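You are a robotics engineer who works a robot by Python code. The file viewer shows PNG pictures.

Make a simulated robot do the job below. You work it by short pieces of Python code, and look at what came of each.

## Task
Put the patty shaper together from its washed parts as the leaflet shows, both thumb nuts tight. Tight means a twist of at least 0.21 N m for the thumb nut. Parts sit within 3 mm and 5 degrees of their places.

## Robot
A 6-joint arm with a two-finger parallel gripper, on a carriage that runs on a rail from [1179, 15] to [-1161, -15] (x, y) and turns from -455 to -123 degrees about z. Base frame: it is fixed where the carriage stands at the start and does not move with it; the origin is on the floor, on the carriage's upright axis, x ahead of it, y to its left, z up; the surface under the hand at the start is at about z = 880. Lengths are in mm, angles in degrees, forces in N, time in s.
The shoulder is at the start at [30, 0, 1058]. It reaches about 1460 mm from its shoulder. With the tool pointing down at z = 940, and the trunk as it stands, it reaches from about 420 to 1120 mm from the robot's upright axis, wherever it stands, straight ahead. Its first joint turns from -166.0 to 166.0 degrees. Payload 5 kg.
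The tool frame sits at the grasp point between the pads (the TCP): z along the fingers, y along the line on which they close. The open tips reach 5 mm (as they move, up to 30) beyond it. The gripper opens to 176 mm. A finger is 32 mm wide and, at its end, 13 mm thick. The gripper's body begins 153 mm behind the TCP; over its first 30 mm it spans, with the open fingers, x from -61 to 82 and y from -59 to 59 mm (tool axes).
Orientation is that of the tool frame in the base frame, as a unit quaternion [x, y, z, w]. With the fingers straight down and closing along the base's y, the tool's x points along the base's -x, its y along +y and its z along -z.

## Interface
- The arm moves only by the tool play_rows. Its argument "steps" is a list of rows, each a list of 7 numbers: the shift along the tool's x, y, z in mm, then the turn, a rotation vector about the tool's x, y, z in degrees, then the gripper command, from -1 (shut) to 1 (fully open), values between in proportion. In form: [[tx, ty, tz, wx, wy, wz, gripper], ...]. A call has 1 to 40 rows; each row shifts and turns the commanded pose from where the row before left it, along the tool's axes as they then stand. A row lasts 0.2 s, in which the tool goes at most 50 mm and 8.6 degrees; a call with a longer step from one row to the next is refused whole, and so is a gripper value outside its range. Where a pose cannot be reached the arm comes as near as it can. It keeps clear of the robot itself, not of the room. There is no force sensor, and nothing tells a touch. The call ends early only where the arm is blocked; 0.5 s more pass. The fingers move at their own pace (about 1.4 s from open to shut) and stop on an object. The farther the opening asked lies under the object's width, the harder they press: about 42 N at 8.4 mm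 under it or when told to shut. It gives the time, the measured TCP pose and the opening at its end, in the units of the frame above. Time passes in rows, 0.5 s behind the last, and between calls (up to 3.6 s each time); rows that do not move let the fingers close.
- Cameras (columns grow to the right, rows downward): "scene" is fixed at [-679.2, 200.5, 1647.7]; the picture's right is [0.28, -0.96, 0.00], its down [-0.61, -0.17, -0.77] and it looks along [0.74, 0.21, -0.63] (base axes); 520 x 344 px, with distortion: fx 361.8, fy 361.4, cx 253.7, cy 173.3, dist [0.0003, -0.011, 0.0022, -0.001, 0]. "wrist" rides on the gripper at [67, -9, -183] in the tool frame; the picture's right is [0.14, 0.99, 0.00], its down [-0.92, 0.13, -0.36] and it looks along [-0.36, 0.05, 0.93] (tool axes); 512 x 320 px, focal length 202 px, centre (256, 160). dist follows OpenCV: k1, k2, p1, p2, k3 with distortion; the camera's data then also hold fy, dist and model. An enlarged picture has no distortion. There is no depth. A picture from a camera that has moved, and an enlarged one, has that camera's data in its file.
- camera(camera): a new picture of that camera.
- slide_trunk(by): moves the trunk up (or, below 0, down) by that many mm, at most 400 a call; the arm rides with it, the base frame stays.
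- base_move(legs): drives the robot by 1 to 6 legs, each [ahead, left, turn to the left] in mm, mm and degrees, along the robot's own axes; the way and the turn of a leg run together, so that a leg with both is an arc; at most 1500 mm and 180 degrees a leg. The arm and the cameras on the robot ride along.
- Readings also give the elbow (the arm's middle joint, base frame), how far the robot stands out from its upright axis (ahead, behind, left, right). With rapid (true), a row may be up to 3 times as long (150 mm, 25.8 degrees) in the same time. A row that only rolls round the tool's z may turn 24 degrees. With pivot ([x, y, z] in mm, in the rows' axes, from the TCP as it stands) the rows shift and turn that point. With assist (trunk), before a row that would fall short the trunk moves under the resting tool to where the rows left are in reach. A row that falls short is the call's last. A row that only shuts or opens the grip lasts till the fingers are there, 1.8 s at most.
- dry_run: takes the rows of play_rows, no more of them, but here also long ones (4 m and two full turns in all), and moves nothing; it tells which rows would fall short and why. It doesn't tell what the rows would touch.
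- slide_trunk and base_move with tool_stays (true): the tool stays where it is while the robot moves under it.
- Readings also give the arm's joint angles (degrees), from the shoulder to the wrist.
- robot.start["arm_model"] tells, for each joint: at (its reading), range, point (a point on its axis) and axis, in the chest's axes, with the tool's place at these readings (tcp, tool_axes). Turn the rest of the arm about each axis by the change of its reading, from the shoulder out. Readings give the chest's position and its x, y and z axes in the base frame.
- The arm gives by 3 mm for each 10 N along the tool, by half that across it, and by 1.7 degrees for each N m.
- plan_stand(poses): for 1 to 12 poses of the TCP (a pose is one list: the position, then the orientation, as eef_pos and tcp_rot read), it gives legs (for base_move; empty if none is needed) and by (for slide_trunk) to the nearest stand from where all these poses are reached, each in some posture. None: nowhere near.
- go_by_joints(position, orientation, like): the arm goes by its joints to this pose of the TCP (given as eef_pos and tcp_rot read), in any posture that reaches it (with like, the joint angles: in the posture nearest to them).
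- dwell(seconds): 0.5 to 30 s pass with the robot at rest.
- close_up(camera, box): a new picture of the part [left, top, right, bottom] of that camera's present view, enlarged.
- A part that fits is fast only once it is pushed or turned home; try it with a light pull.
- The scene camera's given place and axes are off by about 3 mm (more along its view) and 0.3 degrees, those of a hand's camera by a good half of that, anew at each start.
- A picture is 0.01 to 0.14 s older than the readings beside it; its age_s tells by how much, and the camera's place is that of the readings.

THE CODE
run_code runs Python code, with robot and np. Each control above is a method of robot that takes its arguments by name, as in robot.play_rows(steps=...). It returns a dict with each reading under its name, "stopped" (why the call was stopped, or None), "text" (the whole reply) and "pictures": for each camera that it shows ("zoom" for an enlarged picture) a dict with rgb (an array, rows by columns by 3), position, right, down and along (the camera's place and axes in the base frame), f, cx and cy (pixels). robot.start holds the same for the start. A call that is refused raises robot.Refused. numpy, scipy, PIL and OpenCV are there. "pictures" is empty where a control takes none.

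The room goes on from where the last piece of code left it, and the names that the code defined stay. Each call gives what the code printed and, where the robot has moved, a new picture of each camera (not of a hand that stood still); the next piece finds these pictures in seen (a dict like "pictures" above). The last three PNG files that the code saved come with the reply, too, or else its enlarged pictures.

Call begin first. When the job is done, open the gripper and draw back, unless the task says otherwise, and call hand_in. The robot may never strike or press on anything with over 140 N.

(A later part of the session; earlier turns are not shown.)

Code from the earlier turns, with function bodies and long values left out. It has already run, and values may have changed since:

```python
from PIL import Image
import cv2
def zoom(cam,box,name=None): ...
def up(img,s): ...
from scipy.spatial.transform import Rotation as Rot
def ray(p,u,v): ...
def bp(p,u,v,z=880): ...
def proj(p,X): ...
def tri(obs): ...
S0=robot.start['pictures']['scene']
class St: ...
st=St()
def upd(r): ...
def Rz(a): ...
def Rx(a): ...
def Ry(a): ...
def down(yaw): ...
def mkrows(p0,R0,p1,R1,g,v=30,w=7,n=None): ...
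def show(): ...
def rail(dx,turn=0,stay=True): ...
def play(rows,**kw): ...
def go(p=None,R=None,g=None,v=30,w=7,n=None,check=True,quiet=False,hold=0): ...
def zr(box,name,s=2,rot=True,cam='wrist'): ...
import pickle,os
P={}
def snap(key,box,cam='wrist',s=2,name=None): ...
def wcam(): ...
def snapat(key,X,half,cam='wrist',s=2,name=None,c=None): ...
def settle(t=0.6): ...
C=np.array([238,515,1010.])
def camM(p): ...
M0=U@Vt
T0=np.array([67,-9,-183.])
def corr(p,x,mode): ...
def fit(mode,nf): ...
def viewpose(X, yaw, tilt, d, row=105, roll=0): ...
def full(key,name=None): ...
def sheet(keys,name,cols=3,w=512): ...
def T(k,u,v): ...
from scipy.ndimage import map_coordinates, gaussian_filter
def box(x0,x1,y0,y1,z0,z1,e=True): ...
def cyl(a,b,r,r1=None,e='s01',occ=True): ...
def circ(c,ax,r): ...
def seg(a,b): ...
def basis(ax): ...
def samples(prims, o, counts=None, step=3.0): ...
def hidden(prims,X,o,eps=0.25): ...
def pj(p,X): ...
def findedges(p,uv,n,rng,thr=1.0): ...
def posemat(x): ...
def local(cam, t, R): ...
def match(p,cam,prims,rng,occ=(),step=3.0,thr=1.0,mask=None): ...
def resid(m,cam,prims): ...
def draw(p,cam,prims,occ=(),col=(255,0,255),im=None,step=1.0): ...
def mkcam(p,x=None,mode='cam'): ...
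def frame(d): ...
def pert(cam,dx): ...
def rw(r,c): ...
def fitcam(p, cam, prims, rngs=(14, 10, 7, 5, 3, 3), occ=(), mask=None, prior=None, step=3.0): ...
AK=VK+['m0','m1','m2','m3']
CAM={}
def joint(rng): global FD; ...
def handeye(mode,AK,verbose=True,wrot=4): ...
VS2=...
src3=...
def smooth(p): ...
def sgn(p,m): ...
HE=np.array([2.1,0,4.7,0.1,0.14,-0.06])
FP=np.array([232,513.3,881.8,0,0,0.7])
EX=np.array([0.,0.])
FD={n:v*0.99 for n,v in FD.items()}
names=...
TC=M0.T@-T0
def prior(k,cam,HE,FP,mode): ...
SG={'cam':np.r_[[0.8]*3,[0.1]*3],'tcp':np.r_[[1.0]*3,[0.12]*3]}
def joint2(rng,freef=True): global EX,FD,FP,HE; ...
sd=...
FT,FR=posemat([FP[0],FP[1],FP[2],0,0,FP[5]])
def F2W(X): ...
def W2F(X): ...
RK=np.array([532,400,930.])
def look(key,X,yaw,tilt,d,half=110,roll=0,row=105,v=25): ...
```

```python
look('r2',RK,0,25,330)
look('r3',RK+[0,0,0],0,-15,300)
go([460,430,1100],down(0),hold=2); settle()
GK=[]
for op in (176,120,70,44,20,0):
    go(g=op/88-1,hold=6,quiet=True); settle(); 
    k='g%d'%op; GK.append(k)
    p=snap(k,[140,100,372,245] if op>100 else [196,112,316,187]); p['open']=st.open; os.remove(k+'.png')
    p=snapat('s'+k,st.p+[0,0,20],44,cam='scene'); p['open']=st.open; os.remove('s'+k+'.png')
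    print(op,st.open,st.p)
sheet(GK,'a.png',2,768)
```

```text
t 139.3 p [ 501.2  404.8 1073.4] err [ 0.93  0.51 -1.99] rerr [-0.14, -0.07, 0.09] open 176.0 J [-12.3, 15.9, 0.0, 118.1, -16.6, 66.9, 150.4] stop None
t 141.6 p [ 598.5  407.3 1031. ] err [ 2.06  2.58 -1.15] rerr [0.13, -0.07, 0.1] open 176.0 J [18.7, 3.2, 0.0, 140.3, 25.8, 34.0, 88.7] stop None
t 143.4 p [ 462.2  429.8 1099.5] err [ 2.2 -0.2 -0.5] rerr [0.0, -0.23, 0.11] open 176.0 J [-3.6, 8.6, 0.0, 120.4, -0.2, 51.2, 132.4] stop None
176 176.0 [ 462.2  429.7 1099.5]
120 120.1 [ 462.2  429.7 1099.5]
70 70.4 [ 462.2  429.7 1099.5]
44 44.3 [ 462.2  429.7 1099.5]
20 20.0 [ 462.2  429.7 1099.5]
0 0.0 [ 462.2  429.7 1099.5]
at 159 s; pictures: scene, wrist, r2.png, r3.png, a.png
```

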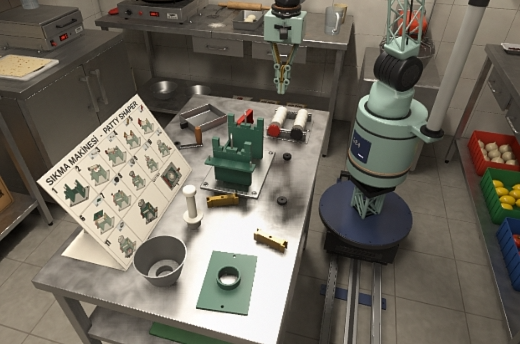

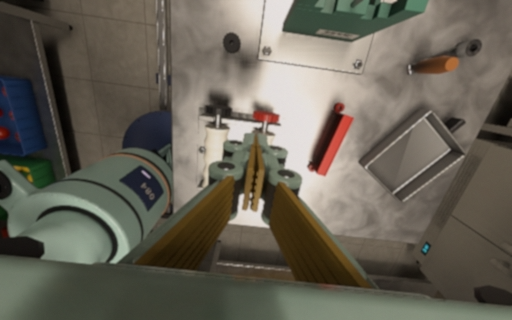

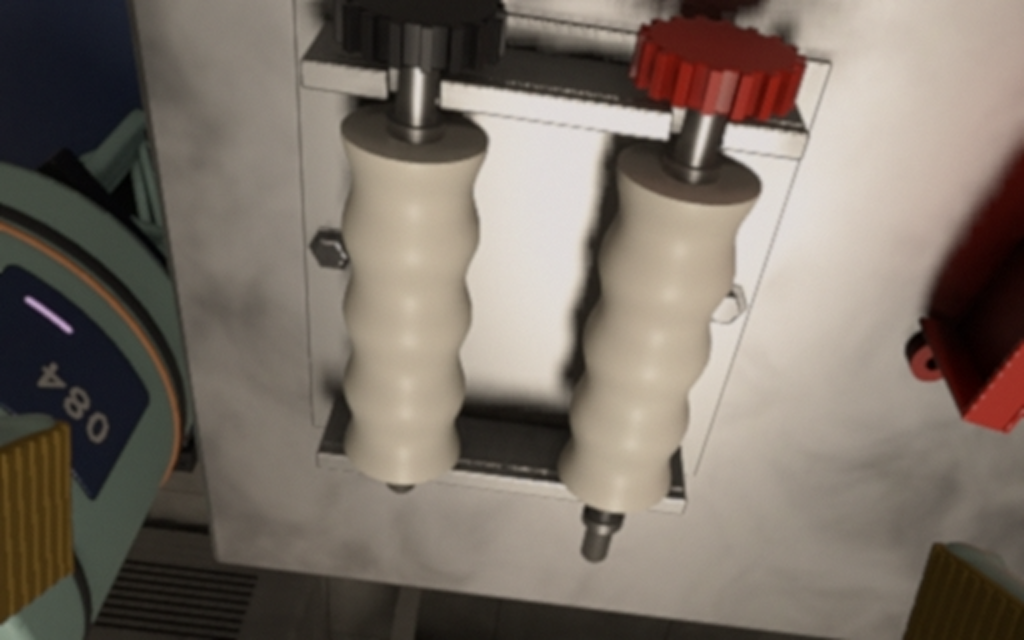

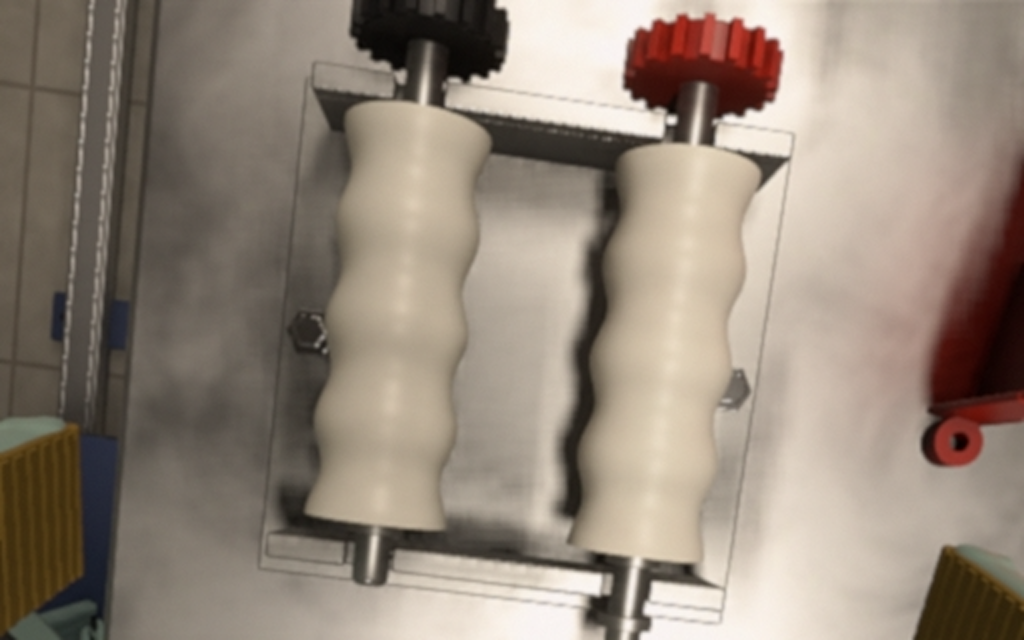

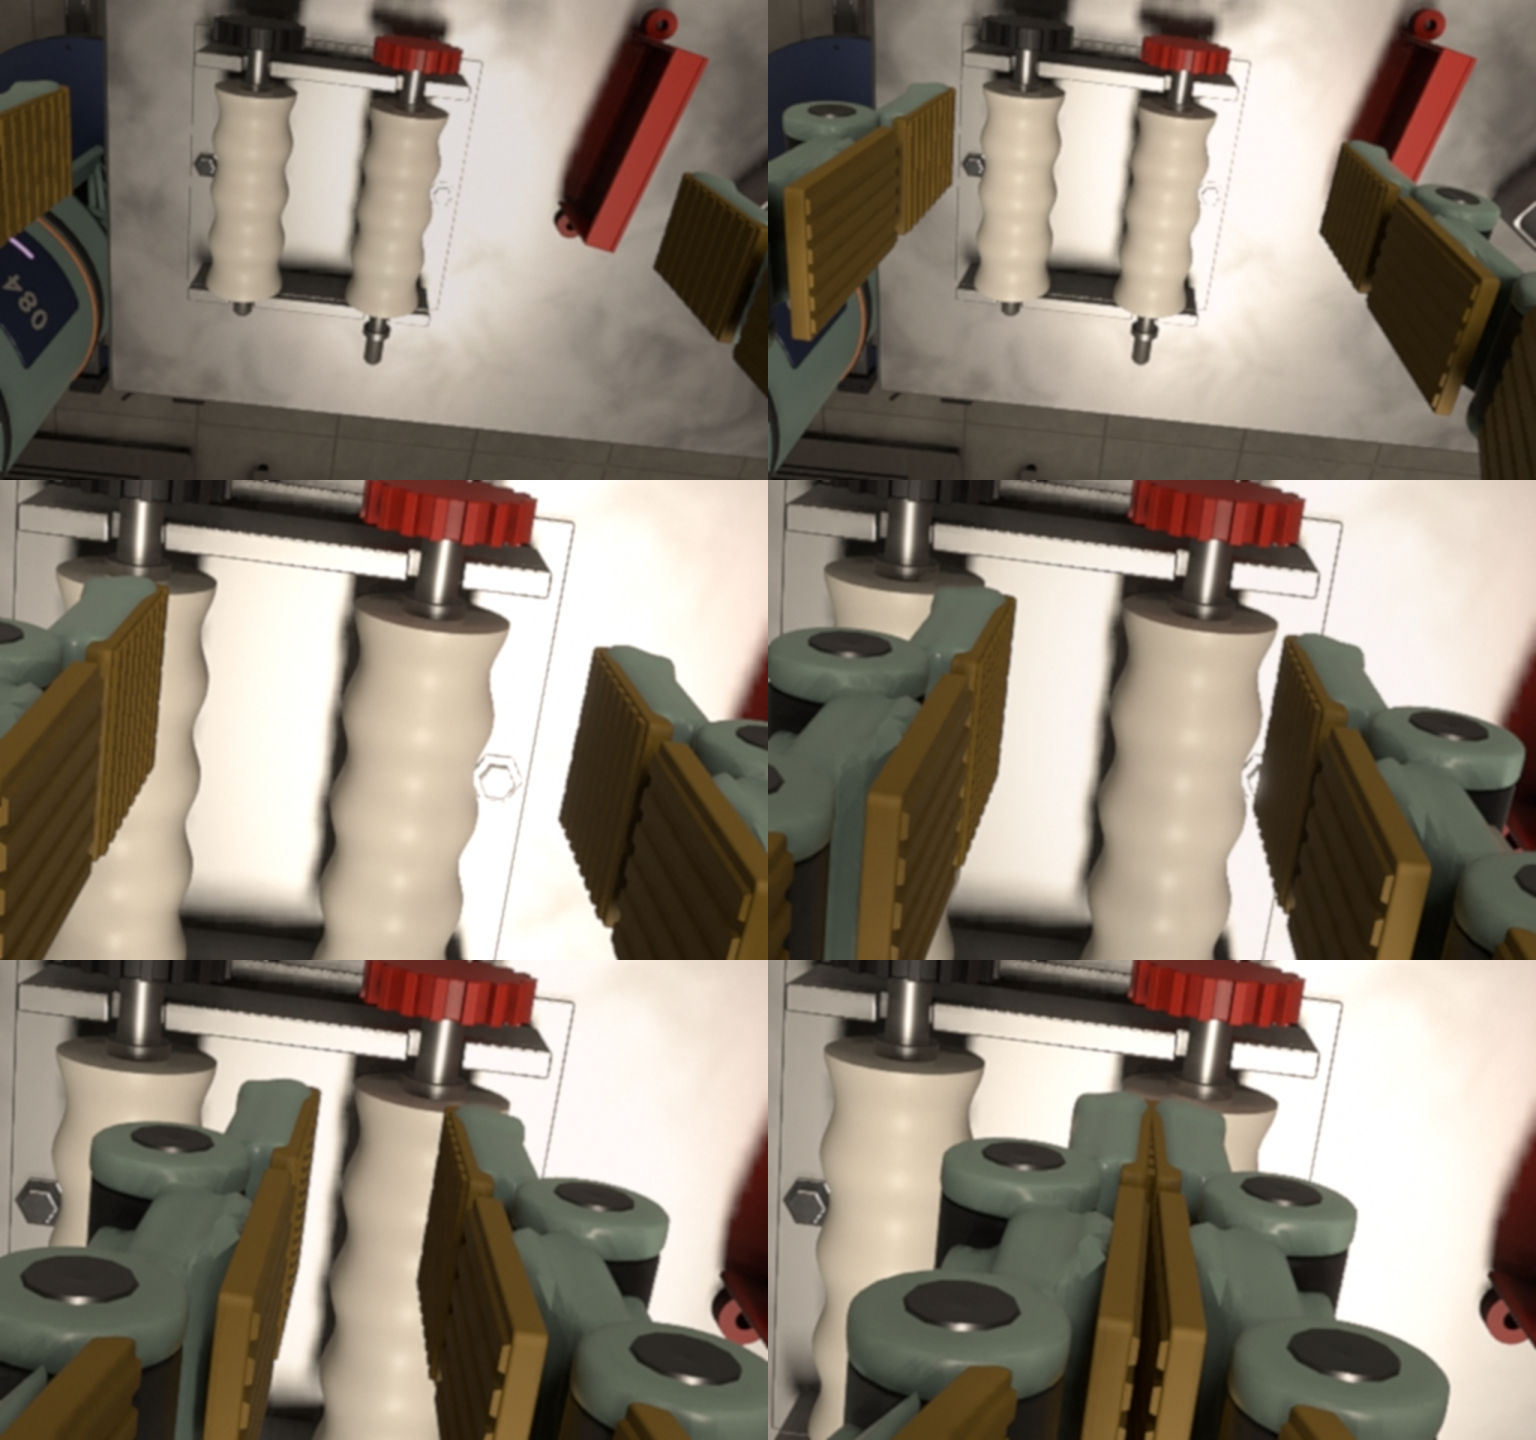

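```python
def toolcam(p):
    M=M0@Rot.from_rotvec(np.radians(HE[3:])).as_matrix()
    return dict(o=T0+M0@HE[:3],M=M,f=p['f'],cx=p['cx'],cy=p['cy'])
def cray(c,u,v):
    d=c['M']@np.array([(u-c['cx'])/c['f'],(v-c['cy'])/c['f'],1]); return c['o'],d/np.linalg.norm(d)
def hit(c,u,v,ax,val):
    o,d=cray(c,u,v); return o+d*(val-o[ax])/d[ax]
pts={'g176':[(70,87),(70,203),(684,174),(654,267)],'g120':[(954-768,88),(953-768,198),(1343-768,144),(1320-768,233)],
'g70':[(168,586-480),(154,757-480),(596,648-480),(560,818-480)],'g44':[(1016-768,598-480),(998-768,773-480),(1286-768,636-480),(1255-768,808-480)],
'g20':[(319,1090-960),(300,1262-960),(446,1107-960),(418,1283-960)]}
for k,l in pts.items():
    c=toolcam(P[k]); op=P[k]['open']
    print(k,[hit(c,u*4/3,v*4/3,1,s*op/2) for (u,v),s in zip(l,(-1,-1,1,1))])
    print('   x-plane',[hit(c,u*4/3,v*4/3,0,s*16) for (u,v),s in zip(l,(1,-1,1,-1))])
ims=[]
for k in GK:
    p=P['s'+k]; im=p['rgb'].copy()
    for z in (0,30):
        for y in (-p['open']/2,p['open']/2):
            u,v=proj(p,p['tp']+p['tR'].apply([16,y,z])); cv2.circle(im,(int(u),int(v)),3,(255,0,255),-1)
    ims.append(im)
sheet(ims,'a.png',2,768)
```

```text
g176 [array([ 15.52, -88.  ,   5.22]), array([-18.83, -88.  ,   3.19]), array([15.86, 88.  ,  2.19]), array([-14.41,  88.  ,   2.13])]
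   x-plane [array([ 16.  , -87.23,   3.45]), array([-16.  , -85.29,  -2.94]), array([16.  , 87.73,  1.67]), array([-16.  ,  89.88,   5.73])]
g120 [array([ 15.98, -60.05,  20.7 ]), array([-21.55, -60.05,  24.46]), array([16.13, 60.05, 18.26]), array([-14.31,  60.05,  18.39])]
   x-plane [array([ 16.  , -60.03,  20.62]), array([-16.  , -56.69,  11.49]), array([16.  , 60.23, 18.78]), array([-16.  ,  61.46,  22.57])]
g70 [array([ 15.48, -35.2 ,  29.69]), array([-14.87, -35.2 ,  30.24]), array([16.7, 35.2, 23.4]), array([-13.61,  35.2 ,  23.75])]
   x-plane [array([ 16.  , -34.91,  27.55]), array([-16.  , -35.59,  33.18]), array([16. , 35.8, 26.3]), array([-16.  ,  36.47,  29.87])]
g44 [array([ 14.82, -22.15,  31.94]), array([-17.37, -22.15,  33.89]), array([17.14, 22.15, 22.28]), array([-12.53,  22.15,  21.11])]
   x-plane [array([ 16.  , -21.8 ,  27.04]), array([-16.  , -21.9 ,  30.37]), array([16.  , 22.83, 27.02]), array([-16.  ,  23.44,  30.  ])]
g20 [array([ 17.59, -10.  ,  19.14]), array([-26.89, -10.  ,  58.52]), array([18.24, 10.  , 17.02]), array([-10.9 ,  10.  ,  15.07])]
   x-plane [array([ 16.  , -10.1 ,  25.67]), array([-16.  ,  -9.65,  30.52]), array([16.  , 10.8 , 26.25]), array([-16.  ,  11.13,  28.02])]
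at 159 s; pictures: a.png
```

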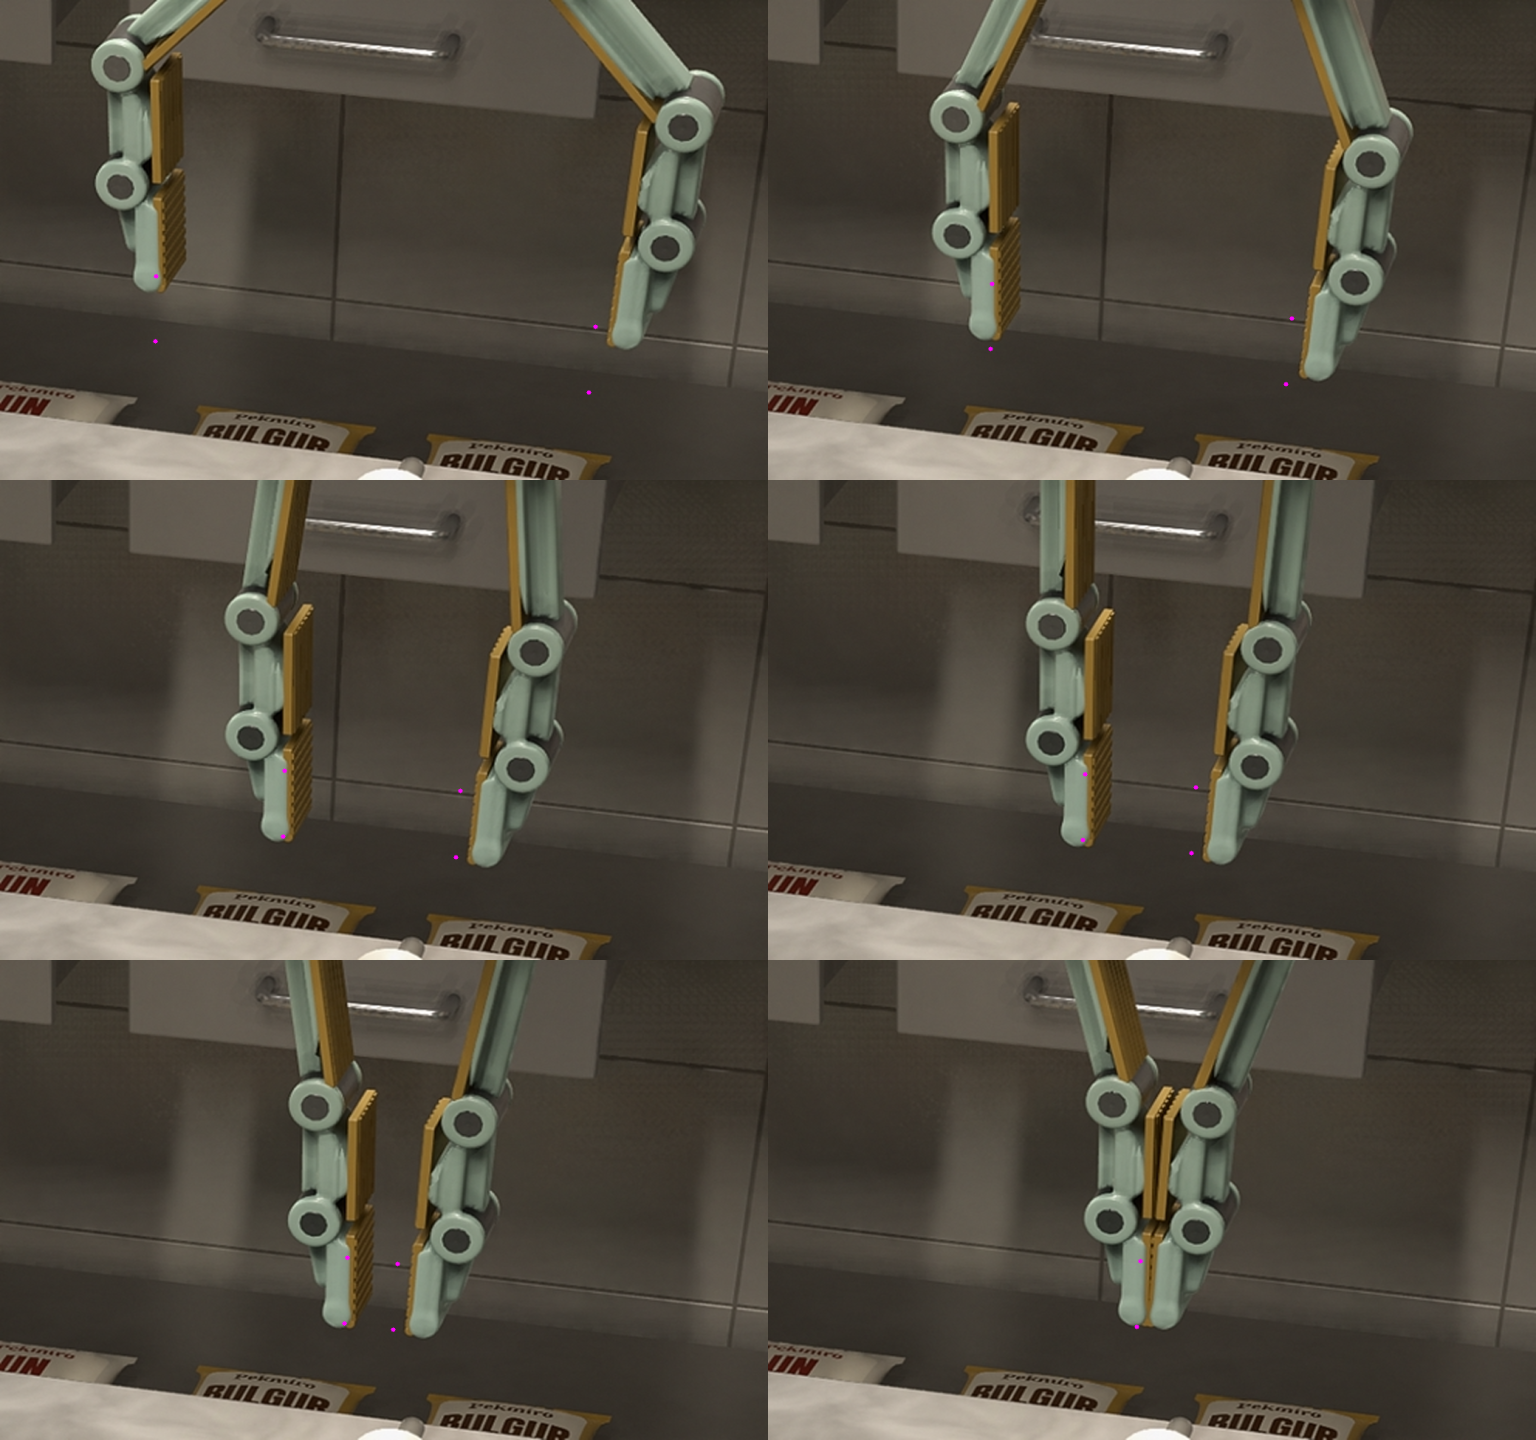

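```python
E={m:np.array([prior(k,CAM[k],HE,FP,m) for k in AK]) for m in ('cam','tcp','cmd')}
for m in E: print(m,E[m].mean(0),E[m].std(0))
for w in [(0.7,0.3,0),(0.5,0.5,0),(0.5,0.25,0.25),(0.6,0.1,0.3),(0.4,0.3,0.3)]:
    print(w,(w[0]*E['cam']+w[1]*E['tcp']+w[2]*E['cmd']).std(0))
src4=r'''
def wc(p):
    # best guess of the camera in the base frame from the readings
    if 'wcfix' in p: return dict(p['wcfix'],f=p['f'],cx=p['cx'],cy=p['cy'])
    if p['cam']=='scene': return mkcam(p,SHE,'cam')
    a=mkcam(p,HE,'cam'); b=mkcam(p,HE,'tcp')
    rv=Rot.from_matrix(b['M']@a['M'].T).as_rotvec()
    return dict(a,o=a['o']*0.65+b['o']*0.35,M=Rot.from_rotvec(0.35*rv).as_matrix()@a['M'])
def fingers(op):
    e=tipe(op); L=[]
    for s in (-1,1):
        L+=[box(-17,17,s*(op/2-0.5),s*(op/2+15),e-100,e+1,False),box(-19,19,s*(op/2+5),s*(op/2+31),e-115,e-30,False)]
    return L
def tipe(op): return float(np.interp(op,[0,20,44,70,120,176],[27.5,29.2,30,29,21.5,5]))
def fingermask(p,op=None):
    op=p.get('open',176) if op is None else op; c=toolcam(p); fb=fingers(op)
    def mk(uv,X):
        d=np.c_[(uv[:,0]-c['cx'])/c['f'],(uv[:,1]-c['cy'])/c['f'],np.ones(len(uv))]@c['M'].T
        return ~hidden(fb,c['o']+d*400,c['o'])
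    return mk
def fitpart(model,D,x,views,fp=(0,1,2,3,4,5),fd=(),rngs=(14,10,7,5,4,3,3),sig=(0.6,0.07),cams=None,occ=None,masks=True,step=2.0,thr=1.0,pri=None,verbose=True):
    # views: keys of P.  cams: cameras in the frame in which x is given
    D=dict(D); x=np.array(x,float); cams=[wc(P[k]) for k in views] if cams is None else cams
    nv=len(views); dv=np.zeros((nv,6)); fp=list(fp); fd=list(fd); n1=len(fp)+len(fd); N=n1+(6*nv if sig else 0); x0=x.copy(); D0=dict(D)
    def lc(i,x,d): 
        c=cams[i]; t=c['o']+c['M']@TC; Rr=Rot.from_rotvec(np.radians(d[3:])).as_matrix()
        c2=dict(c,o=t+Rr@(c['o']-t)+d[:3],M=Rr@c['M']); return local(c2,*posemat(x))
    for rng in rngs:
        pr=model(D); prs=[model({**D,n:D[n]+0.02}) for n in fd]; H=np.eye(N)*1e-3; g=np.zeros(N); allr=[]
        for i,k in enumerate(views):
            p=P[k]; cam=lc(i,x,dv[i]); mk0=fingermask(p) if (masks and p['cam']=='wrist') else (lambda uv,X:np.ones(len(uv),bool))
            if occ is not None:
                t,R=posemat(x)
                mk=lambda uv,X: mk0(uv,X)&~occ(X@R.T+t,cams[i]['o'])
            else: mk=mk0
            m=match(p,cam,pr,rng,step=step,mask=mk,thr=thr)
            if len(m['idx'])>0:
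                r=resid(m,cam,pr); J=np.zeros((len(r),N))
                for j,a in enumerate(fp):
                    xx=x.copy(); xx[a]+=0.01; J[:,j]=(resid(m,lc(i,xx,dv[i]),pr)-r)/0.01
                for j,q in enumerate(prs): J[:,len(fp)+j]=(resid(m,cam,q)-r)/0.02
                if sig:
                    for j in range(6):
                        d=dv[i].copy(); d[j]+=0.01; J[:,n1+6*i+j]=(resid(m,lc(i,x,d),pr)-r)/0.01
                w=rw(r,rng/4)**2/1.5**2; H+=J.T@(J*w[:,None]); g+=J.T@(r*w); allr+=list(r)
            if sig:
                w=1/np.r_[[sig[0]]*3,[sig[1]]*3]**2; a=np.arange(n1+6*i,n1+6*i+6); H[a,a]+=w; g[a]+=w*dv[i]
        if pri:
            for key,s in pri.items():
                if key in fp: j=fp.index(key); H[j,j]+=1/s**2; g[j]+=(x[key]-x0[key])/s**2
                elif key in fd: j=len(fp)+fd.index(key); H[j,j]+=1/s**2; g[j]+=(D[key]-D0[key])/s**2
        d=-np.linalg.solve(H,g); x[fp]+=d[:len(fp)]
        for j,n in enumerate(fd): D[n]+=d[len(fp)+j]
        if sig: dv+=d[n1:].reshape(nv,6)
    sd=np.sqrt(np.diag(np.linalg.inv(H)))[:n1]
    if verbose: print('fit',x,{n:round(float(D[n]),1) for n in fd},'res',round(float(np.median(np.abs(allr))),2),len(allr),'sd',sd[:len(fp)])
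    st.ov=[draw(P[k],lc(i,x,dv[i]),model(D)) for i,k in enumerate(views)]
    return x,D
def ovsheet(name='a.png',ims=None):
    ims=st.ov if ims is None else ims
    if len(ims)==1: Image.fromarray(ims[0]).save(name)
    else: sheet(list(ims),name,2,768)
'''
open('lib.py','a').write(src4); exec(src4); SHE=np.zeros(6)
def roller(d):
    g=type('G',(),d); L=[]
    xs=np.linspace(-g.L,g.L,25); rr=g.R-(g.R-g.r)*np.abs(np.sin((xs+g.L)/(2*g.L)*4*np.pi))**g.pw
    for i in range(24): L.append(cyl((xs[i],0,0),(xs[i+1],0,0),rr[i],rr[i+1],e='s'+('0' if i==0 else '')+('1' if i==23 else '')))
    L.append(cyl((-g.g0,0,0),(-g.L-3,0,0),g.rs,e='s')); L.append(cyl((g.L+3,0,0),(g.e,0,0),g.rs,e='s1' if not g.red else 's'))
    L.append(cyl((-g.g1,0,0),(-g.g0,0,0),g.gr,e='01'))
    if g.red:
        L.append(cyl((g.e,0,0),(g.e+g.ct,0,0),g.cr)); L.append(cyl((g.e+g.ct,0,0),(g.e2,0,0),g.r2,e='s1'))
    return L
RB=dict(L=62.,R=22.,r=19.,pw=1.5,g0=84.,g1=96.,gr=23.,rs=6.,e=82.,red=False)
RR=dict(RB,red=True,ct=4.,cr=8.,e2=108.,r2=6.)
c=[wc(P[k]) for k in ['r0','r1','r2','r3']]
def triw(obs):
    A=np.zeros((3,3));b=np.zeros(3);rs=[]
    for k,u,v in obs:
        o,d=cray(wc(P[k]),u,v);M=np.eye(3)-np.outer(d,d);A+=M;b+=M@o;rs.append((o,M))
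    X=np.linalg.solve(A,b); return X,[round(float(np.linalg.norm(M@(X-o))),2) for o,M in rs]
print(triw([('r0',255,172),('r1',238,167),('r3',370,578)]),triw([('r0',177,414),('r1',195,371),('r2',594,553)]))
print(triw([('r0',690,234),('r1',700,235),('r2',415,133)]),triw([('r0',643,475),('r1',637,431),('r2',690,175)]))
```

```text
cam [-0.21  0.06  0.39 -0.01 -0.   -0.04] [0.54 0.6  0.61 0.07 0.06 0.05]
tcp [ 0.33 -0.09 -0.6   0.02 -0.01  0.05] [0.8  0.56 0.65 0.05 0.07 0.06]
cmd [-1.18  0.75 -0.72  0.04 -0.24  0.01] [1.22 0.85 0.98 0.15 0.14 0.15]
(0.7, 0.3, 0) [0.44 0.38 0.53 0.06 0.05 0.04]
(0.5, 0.5, 0) [0.48 0.31 0.52 0.05 0.05 0.04]
(0.5, 0.25, 0.25) [0.37 0.35 0.48 0.06 0.06 0.05]
(0.6, 0.1, 0.3) [0.45 0.44 0.49 0.06 0.06 0.05]
(0.4, 0.3, 0.3) [0.39 0.34 0.49 0.06 0.06 0.05]
(array([619.07, 367.31, 919.97]), [1.0, 0.5, 1.41]) (array([643.64, 451.48, 919.55]), [0.97, 0.45, 0.71])
(array([476.24, 364.81, 925.26]), [0.68, 2.16, 2.56]) (array([475.94, 447.38, 925.28]), [0.94, 1.74, 2.26])
at 159 s; pictures: none, as the robot has not moved
```

```python
exec(src4.replace("a['o']*0.65+b['o']*0.35","a['o']*0.55+b['o']*0.45").replace("0.35*rv","0.5*rv"))
RV=['r0','r1','r2','r3']
xb,RB=fitpart(roller,RB,[538,366,920,0,0,1],RV,fp=(0,1,2,4,5),fd=('L','R','r','pw','g0','g1','gr','rs','e'),rngs=(14,10,8,6,5,4,3,3)); o1=st.ov
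xr,RR=fitpart(roller,{**RR,**{k:RB[k] for k in ('L','R','r','pw','g0','g1','gr','rs')}},[537,449,920,0,0,1],RV,fp=(0,1,2,4,5),fd=('L','R','r','pw','g0','g1','gr','rs','e','ct','cr','e2','r2'),rngs=(14,10,8,6,5,4,3,3))
ovsheet(ims=[np.maximum(a,b) for a,b in zip(o1,st.ov)])
```

```text
fit [539.33 366.33 919.74   0.     0.13   0.78] {'L': 60.1, 'R': 22.6, 'r': 18.9, 'pw': 2.1, 'g0': 84.8, 'g1': 94.7, 'gr': 23.4, 'rs': 5.8, 'e': 80.0} res 0.52 849 sd [0.33 0.32 0.88 0.12 0.05]
fit [538.27 450.07 919.95   0.     0.1    0.8 ] {'L': 60.1, 'R': 22.5, 'r': 18.9, 'pw': 2.3, 'g0': 84.6, 'g1': 94.7, 'gr': 23.3, 'rs': 5.9, 'e': 80.6, 'ct': 3.9, 'cr': 8.5, 'e2': 104.5, 'r2': 5.6} res 0.46 1145 sd [0.33 0.43 0.88 0.11 0.05]
at 159 s; pictures: a.png
```

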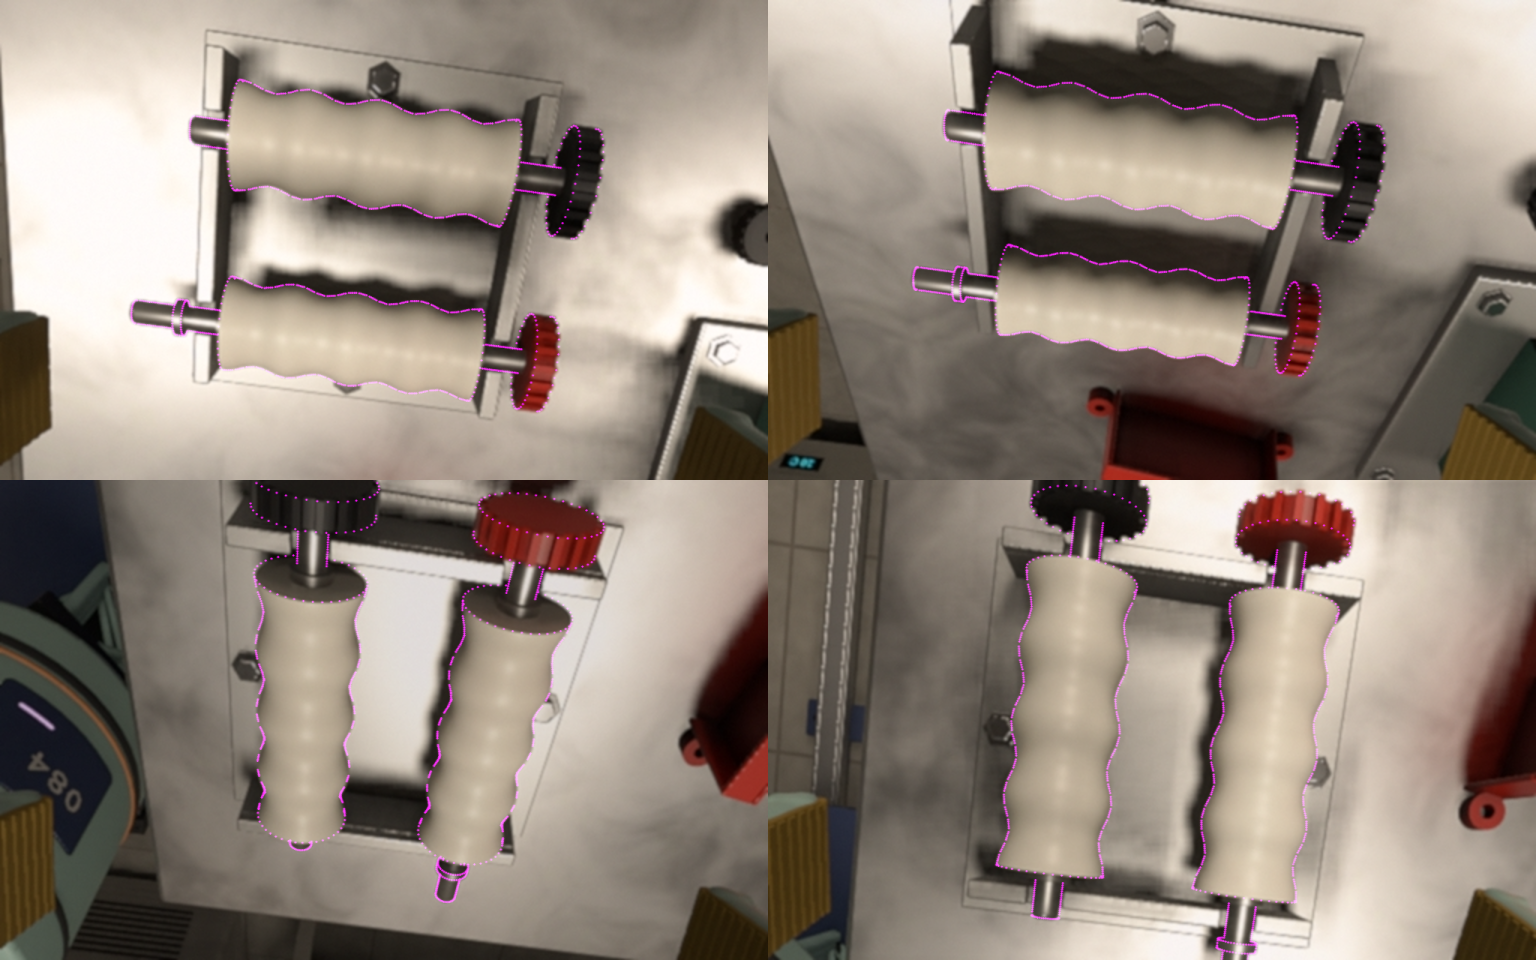

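```python
go(g=1,hold=6,quiet=True)
look('sh',[632,451,920],180,25,270,half=43)
go(st.cp+[0,0,60],quiet=True)
CK=np.array([312,750,895.])
go([400,600,1150],down(90),quiet=True)
look('c0',CK,90,0,330,half=60)
look('c1',CK,180,15,330,half=60)
```

```text
t 168.9 p [ 635.2  448.4 1012.1] err [ 2.34  2.54 -1.85] rerr [-0.09, 0.07, 0.14] open 175.8 J [32.6, 8.2, 0.0, 140.9, 44.6, 36.9, -121.5] stop None
t 176.2 p [ 307.4  785.3 1037.4] err [-0.31  2.61 -2.78] rerr [0.16, -0.0, 0.0] open 175.8 J [4.5, 40.9, 0.0, 73.0, 0.1, 66.0, 34.2] stop None
t 180.1 p [ 318.8  747.  1041.8] err [ 0.8   1.29 -1.89] rerr [0.0, 0.29, 0.0] open 175.8 J [8.6, 33.9, 0.0, 87.6, 16.7, 51.9, -69.5] stop None
at 180 s; pictures: scene, wrist, sh.png, c0.png, c1.png
```

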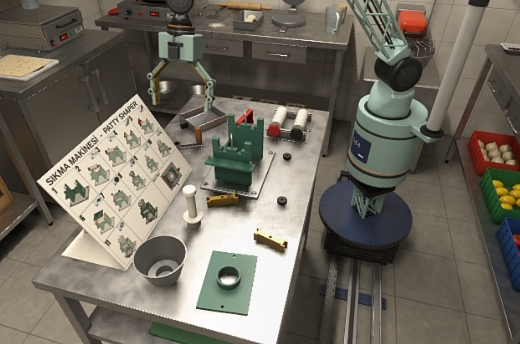

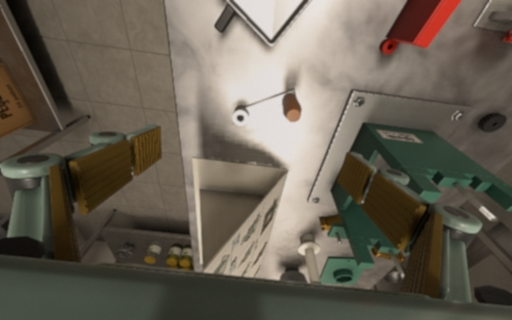

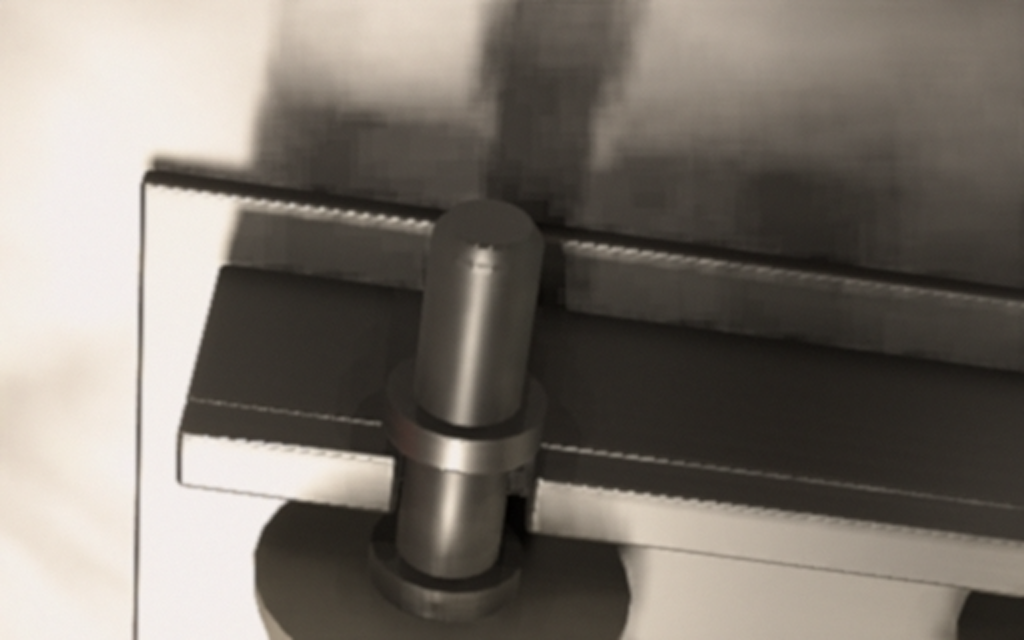

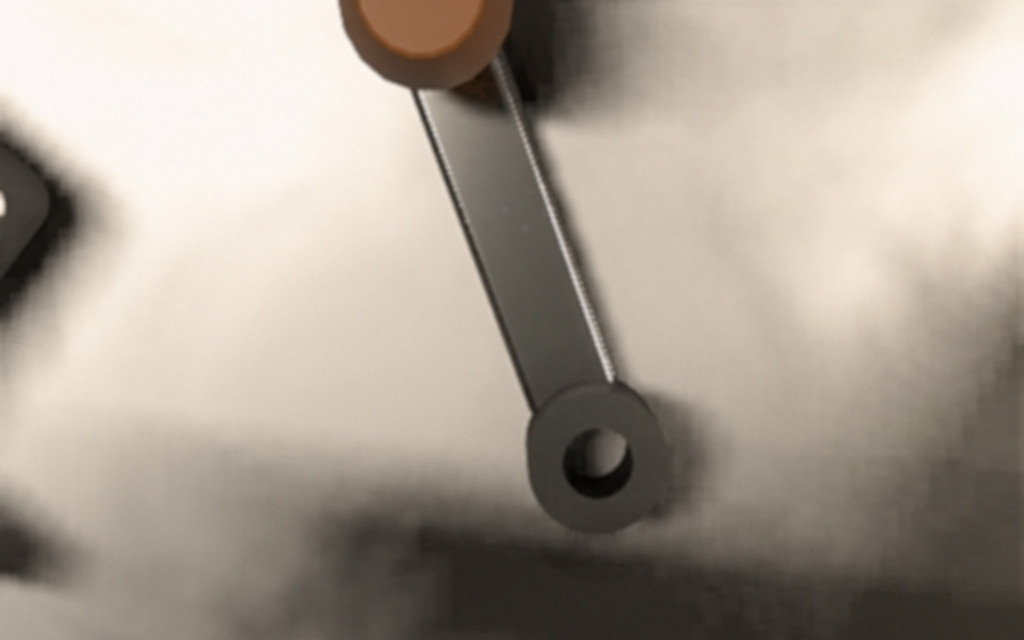

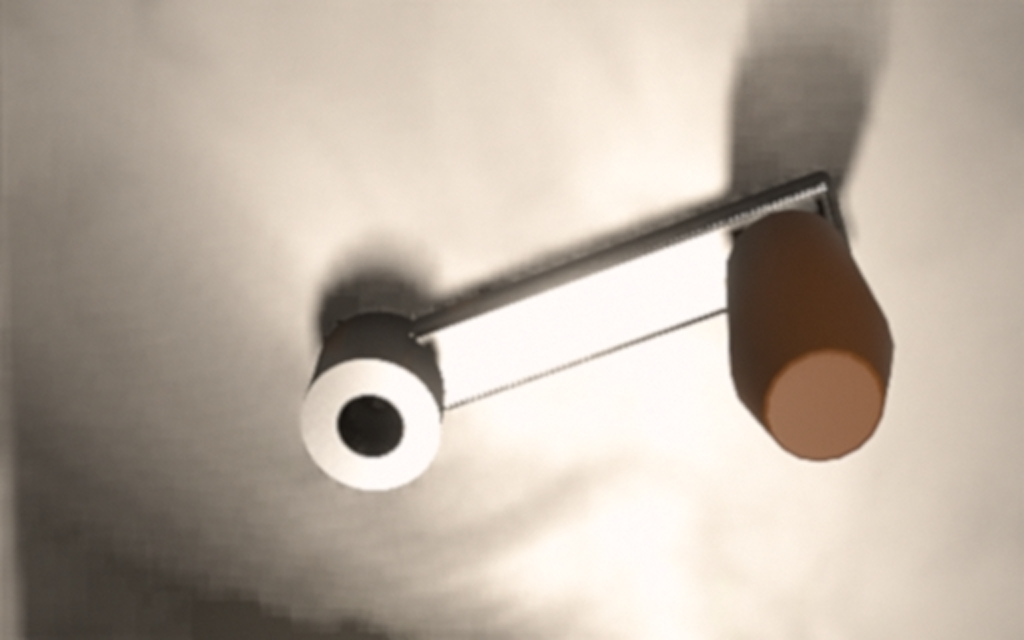

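```python
def scene(): return robot.camera(camera='scene')['pictures']['scene']
s=scene()
a=cv2.cvtColor(S0['rgb'],cv2.COLOR_RGB2GRAY)[150:270,35:135].astype(np.float32); b=cv2.cvtColor(s['rgb'],cv2.COLOR_RGB2GRAY)[150:270,35:135].astype(np.float32)
print('leaflet shift px',cv2.phaseCorrelate(a,b))
src5=r'''
def boxpts(lo,hi,s=6):
    ax=[np.linspace(a,b,max(2,int(np.ceil(abs(b-a)/s))+1)) for a,b in zip(lo,hi)]
    G=np.stack(np.meshgrid(*ax,indexing='ij'),-1); m=np.ones(G.shape[:3],bool); m[1:-1,1:-1,1:-1]=False
    return G[m]
def toolpts(op):
    e=tipe(op); h=op/2; L=[]
    for s in (-1,1):
        for (x,y0,y1,z0,z1) in [(16,0,13,e-18,e),(16,0,19,e-34,e-18),(18,0,29,e-58,e-34),(18,0,31,e-110,e-58)]:
            L.append(boxpts((-x,s*(h+y0),z0),(x,s*(h+y1),z1),4))
        for t in np.linspace(0,1,8):
            c=np.array([0,s*(h+18),e-100])*(1-t)+np.array([0,s*45,-160])*t
            L.append(boxpts(c-[18,13,5],c+[18,13,5],10))
    L.append(boxpts((-61,-59,-270),(82,59,-153),12)); L.append(boxpts((60,-50,-225),(105,35,-165),12))
    return np.vstack(L)
OBS={}
def addbox(n,lo,hi,t=(0,0,0),R=np.eye(3)): OBS[n]=('box',np.array(lo,float),np.array(hi,float),np.array(t,float),np.array(R))
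def addcyl(n,a,b,r,r1=None): OBS[n]=('cyl',np.array(a,float),np.array(b,float),r,r if r1 is None else r1)
def sdf(o,X):
    if o[0]=='box':
        q=np.abs((X-o[3])@o[4]-(o[1]+o[2])/2)-np.abs(o[2]-o[1])/2
    else:
        ax=o[2]-o[1];L=np.linalg.norm(ax);ax=ax/L;w=X-o[1];h=w@ax
        q=np.c_[np.linalg.norm(w-h[:,None]*ax,axis=1)-(o[3]+(o[4]-o[3])*np.clip(h/L,0,1)),np.abs(h-L/2)-L/2]
    return np.linalg.norm(np.maximum(q,0),axis=1)+np.minimum(q.max(1),0)
st.held=None
def clear(p,R,op,held=True,skip=()):
    X=toolpts(op)
    if held and st.held is not None: X=np.vstack([X,st.held])
    X=R.apply(X)+p
    return {n:float(sdf(o,X).min()) for n,o in OBS.items() if not any(n.startswith(s) for s in skip)}
def pathclear(p0,R0,p1,R1,op0,op1,held=True,skip=()):
    rv=(R0.inv()*R1).as_rotvec(); n=int(max(np.linalg.norm(p1-p0)/12,np.degrees(np.linalg.norm(rv))/5,abs(op1-op0)/20,1))+1; best={}
    for t in np.linspace(0,1,n+1)[1:]:
        for op in {op0,op1}:
            for k,d in clear(p0+(p1-p0)*t,R0*Rot.from_rotvec(rv*t),op,held,skip).items(): best[k]=min(best.get(k,1e9),d)
    return sorted(best.items(),key=lambda a:a[1])
def G(op): return float(np.clip(op/88-1,-1,1))
def mv(p=None,R=None,op=None,m=15,skip=(),held=True,**kw):
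    p=st.cp if p is None else np.array(p,float); R=st.cR if R is None else R
    o1=st.open if op is None else op
    c=pathclear(st.cp,st.cR,p,R,st.open,o1,held,skip)
    if c[0][1]<m: print('too close',[(k,round(d,1)) for k,d in c[:3]]); raise RuntimeError('clearance')
    return go(p,R,None if op is None else G(op),**kw)
def look(key,X,yaw,tilt,d,half=110,roll=0,row=105,v=25,m=15):
    p,R=viewpose(X,yaw,tilt,d,row,roll); mv(p,R,hold=2,quiet=True,v=v,m=m); settle(); show()
    q=snapat(key,X,half); q['open']=st.open; return q
'''
open('lib.py','a').write(src5); exec(src5)
addbox('table',(-335,250,800),(705,870,881))
a=np.radians(60); Rl_=np.array([[1,0,0],[0,np.cos(a),-np.sin(a)],[0,np.sin(a),np.cos(a)]])
addbox('leaflet',(-240,0,-6),(190,306,2),(0,666,880),Rl_); addbox('leaflet2',(-240,700,880),(190,860,920))
for i,pr in enumerate(frame(FD)):
    if pr[0]=='box': addbox('frame%d'%i,pr[1],pr[2],FT,FR)
    if pr[0]=='cyl': addcyl('frame_stud%d'%i,F2W(pr[1]),F2W(pr[2]),pr[3])
addbox('rack',(462,335,880),(616,482,889)); addbox('rackA',(462,335,880),(476,482,927)); addbox('rackB',(602,335,880),(616,482,927))
addcyl('rollB',(444,365,920),(620,367.5,920),24); addcyl('rollR',(443,449,920),(643,451.5,920),24)
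addcyl('pusher',(-32,568,880),(-32,568,1030),30); addcyl('hopper',(-224,571,880),(-224,571,985),40,70)
addbox('lid',(-290,335,880),(-110,470,905)); addbox('guard',(405,530,880),(560,600,945)); addbox('tray',(390,670,880),(590,850,920))
addbox('crank',(280,695,880),(340,795,955)); addbox('cap1',(25,460,880),(90,565,910)); addbox('cap2',(-90,285,880),(-10,385,910))
addcyl('nut1',(118,340,880),(118,340,897),15); addcyl('nut2',(339,370,880),(339,370,897),15)
p,R=viewpose(CK,90,0,330); print(sorted(clear(p,R,176).items(),key=lambda a:a[1])[:3])
```

```text
leaflet shift px ((-0.0010824983998318771, 0.001591232513234786), 0.9985066711703936)
[('leaflet', -1.2882134911821481), ('crank', 97.63314589876569), ('tray', 115.17747827217795)]
at 180 s; pictures: none, as the robot has not moved
```

```python
src6=r'''
def cam2tool(c):
    tc=toolcam(c); Rm=c['M']@tc['M'].T
    return c['o']-Rm@tc['o'],Rot.from_matrix(Rm)
def loc():
    p=full('_'); return cam2tool(wc(p))
def servo(p,R,tol=0.5,it=3,rt=0.2,locf=None,maxc=6,zfree=False):
    # nudge the commanded pose until the measured pose is at (p,R)
    locf=locf or loc; p=np.array(p,float)
    for i in range(it+1):
        q,Q=locf(); e=p-q; er=(R*Q.inv()).as_rotvec()
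        if zfree: e[2]=0
        print(' servo err',e,np.degrees(er))
        if (np.abs(e).max()<tol and np.degrees(np.abs(er)).max()<rt) or i==it: break
        assert np.linalg.norm(e)<maxc
        go(st.cp+e*0.9,Rot.from_rotvec(er*0.8)*st.cR,n=2,hold=2,quiet=True,check=False)
    return q,Q
def grip(op,wait=0):
    st.g=G(op); play([[0,0,0,0,0,0,st.g]]+[[0,0,0,0,0,0,st.g]]*wait); print('opening',st.open)
def sn(key,X,half,cam='wrist'):
    q=snapat(key,X,half,cam); q['open']=st.open; return q
'''
open('lib.py','a').write(src6); exec(src6)
mv([400,700,1130],down(180))
Rg=down(0.78); tb,Rb=posemat(xb)
pg=tb+Rb@[-15,0,0]+[0,0,20]-Rg.apply([0,0.4,0])
mv([480,500,1130],down(90),op=64)
mv(pg+[0,0,110],Rg,op=64)
mv(pg+[0,0,55],Rg,m=3,v=15,hold=2)
servo(pg+[0,0,55],Rg)
sn('a',tb,100)
x,_=fitpart(roller,RB,xb,['a'],fp=(0,1,5),sig=None,rngs=(10,7,5,3,3)); ovsheet()
```

```text
t 181.5 p [ 403.6  703.6 1130.4] err [3.6 3.6 0.4] rerr [0.11, 0.46, -0.23] open 175.8 J [7.0, 27.3, 0.0, 86.8, 0.4, 65.5, -58.3] stop None
t 184.5 p [ 482.2  503.2 1127.3] err [ 2.2  3.2 -2.7] rerr [0.32, 0.16, 0.16] open 63.4 J [3.0, 10.5, 0.0, 113.9, 0.1, 55.3, 35.7] stop None
t 187.5 p [ 526.9  367.4 1047.3] err [ 2.56  1.67 -2.48] rerr [0.46, -0.11, -0.09] open 63.4 J [-2.7, 4.5, 0.0, 133.8, -0.4, 41.3, 131.1] stop None
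t 188.9 p [527.6 366.2 990.1] err [ 3.26  0.47 -4.68] rerr [-0.12, 0.34, 0.14] open 63.4 J [-2.5, 9.0, 0.0, 137.6, 0.5, 33.3, 130.0] stop None
 servo err [-2.59 -1.06  3.15] [ 0.08 -0.31 -0.07]
 servo err [ 0.4  -0.4  -1.27] [-0.03  0.09 -0.06]
 servo err [ 0.3  -0.34 -1.25] [-0.03  0.02 -0.06]
 servo err [-1.2  -0.11  1.41] [-0.03  0.09 -0.07]
fit [539.51 366.59 919.74   0.     0.13   0.76] {} res 0.54 175 sd [0.06 0.04 0.06]
at 192 s; pictures: scene, wrist, a.png
```

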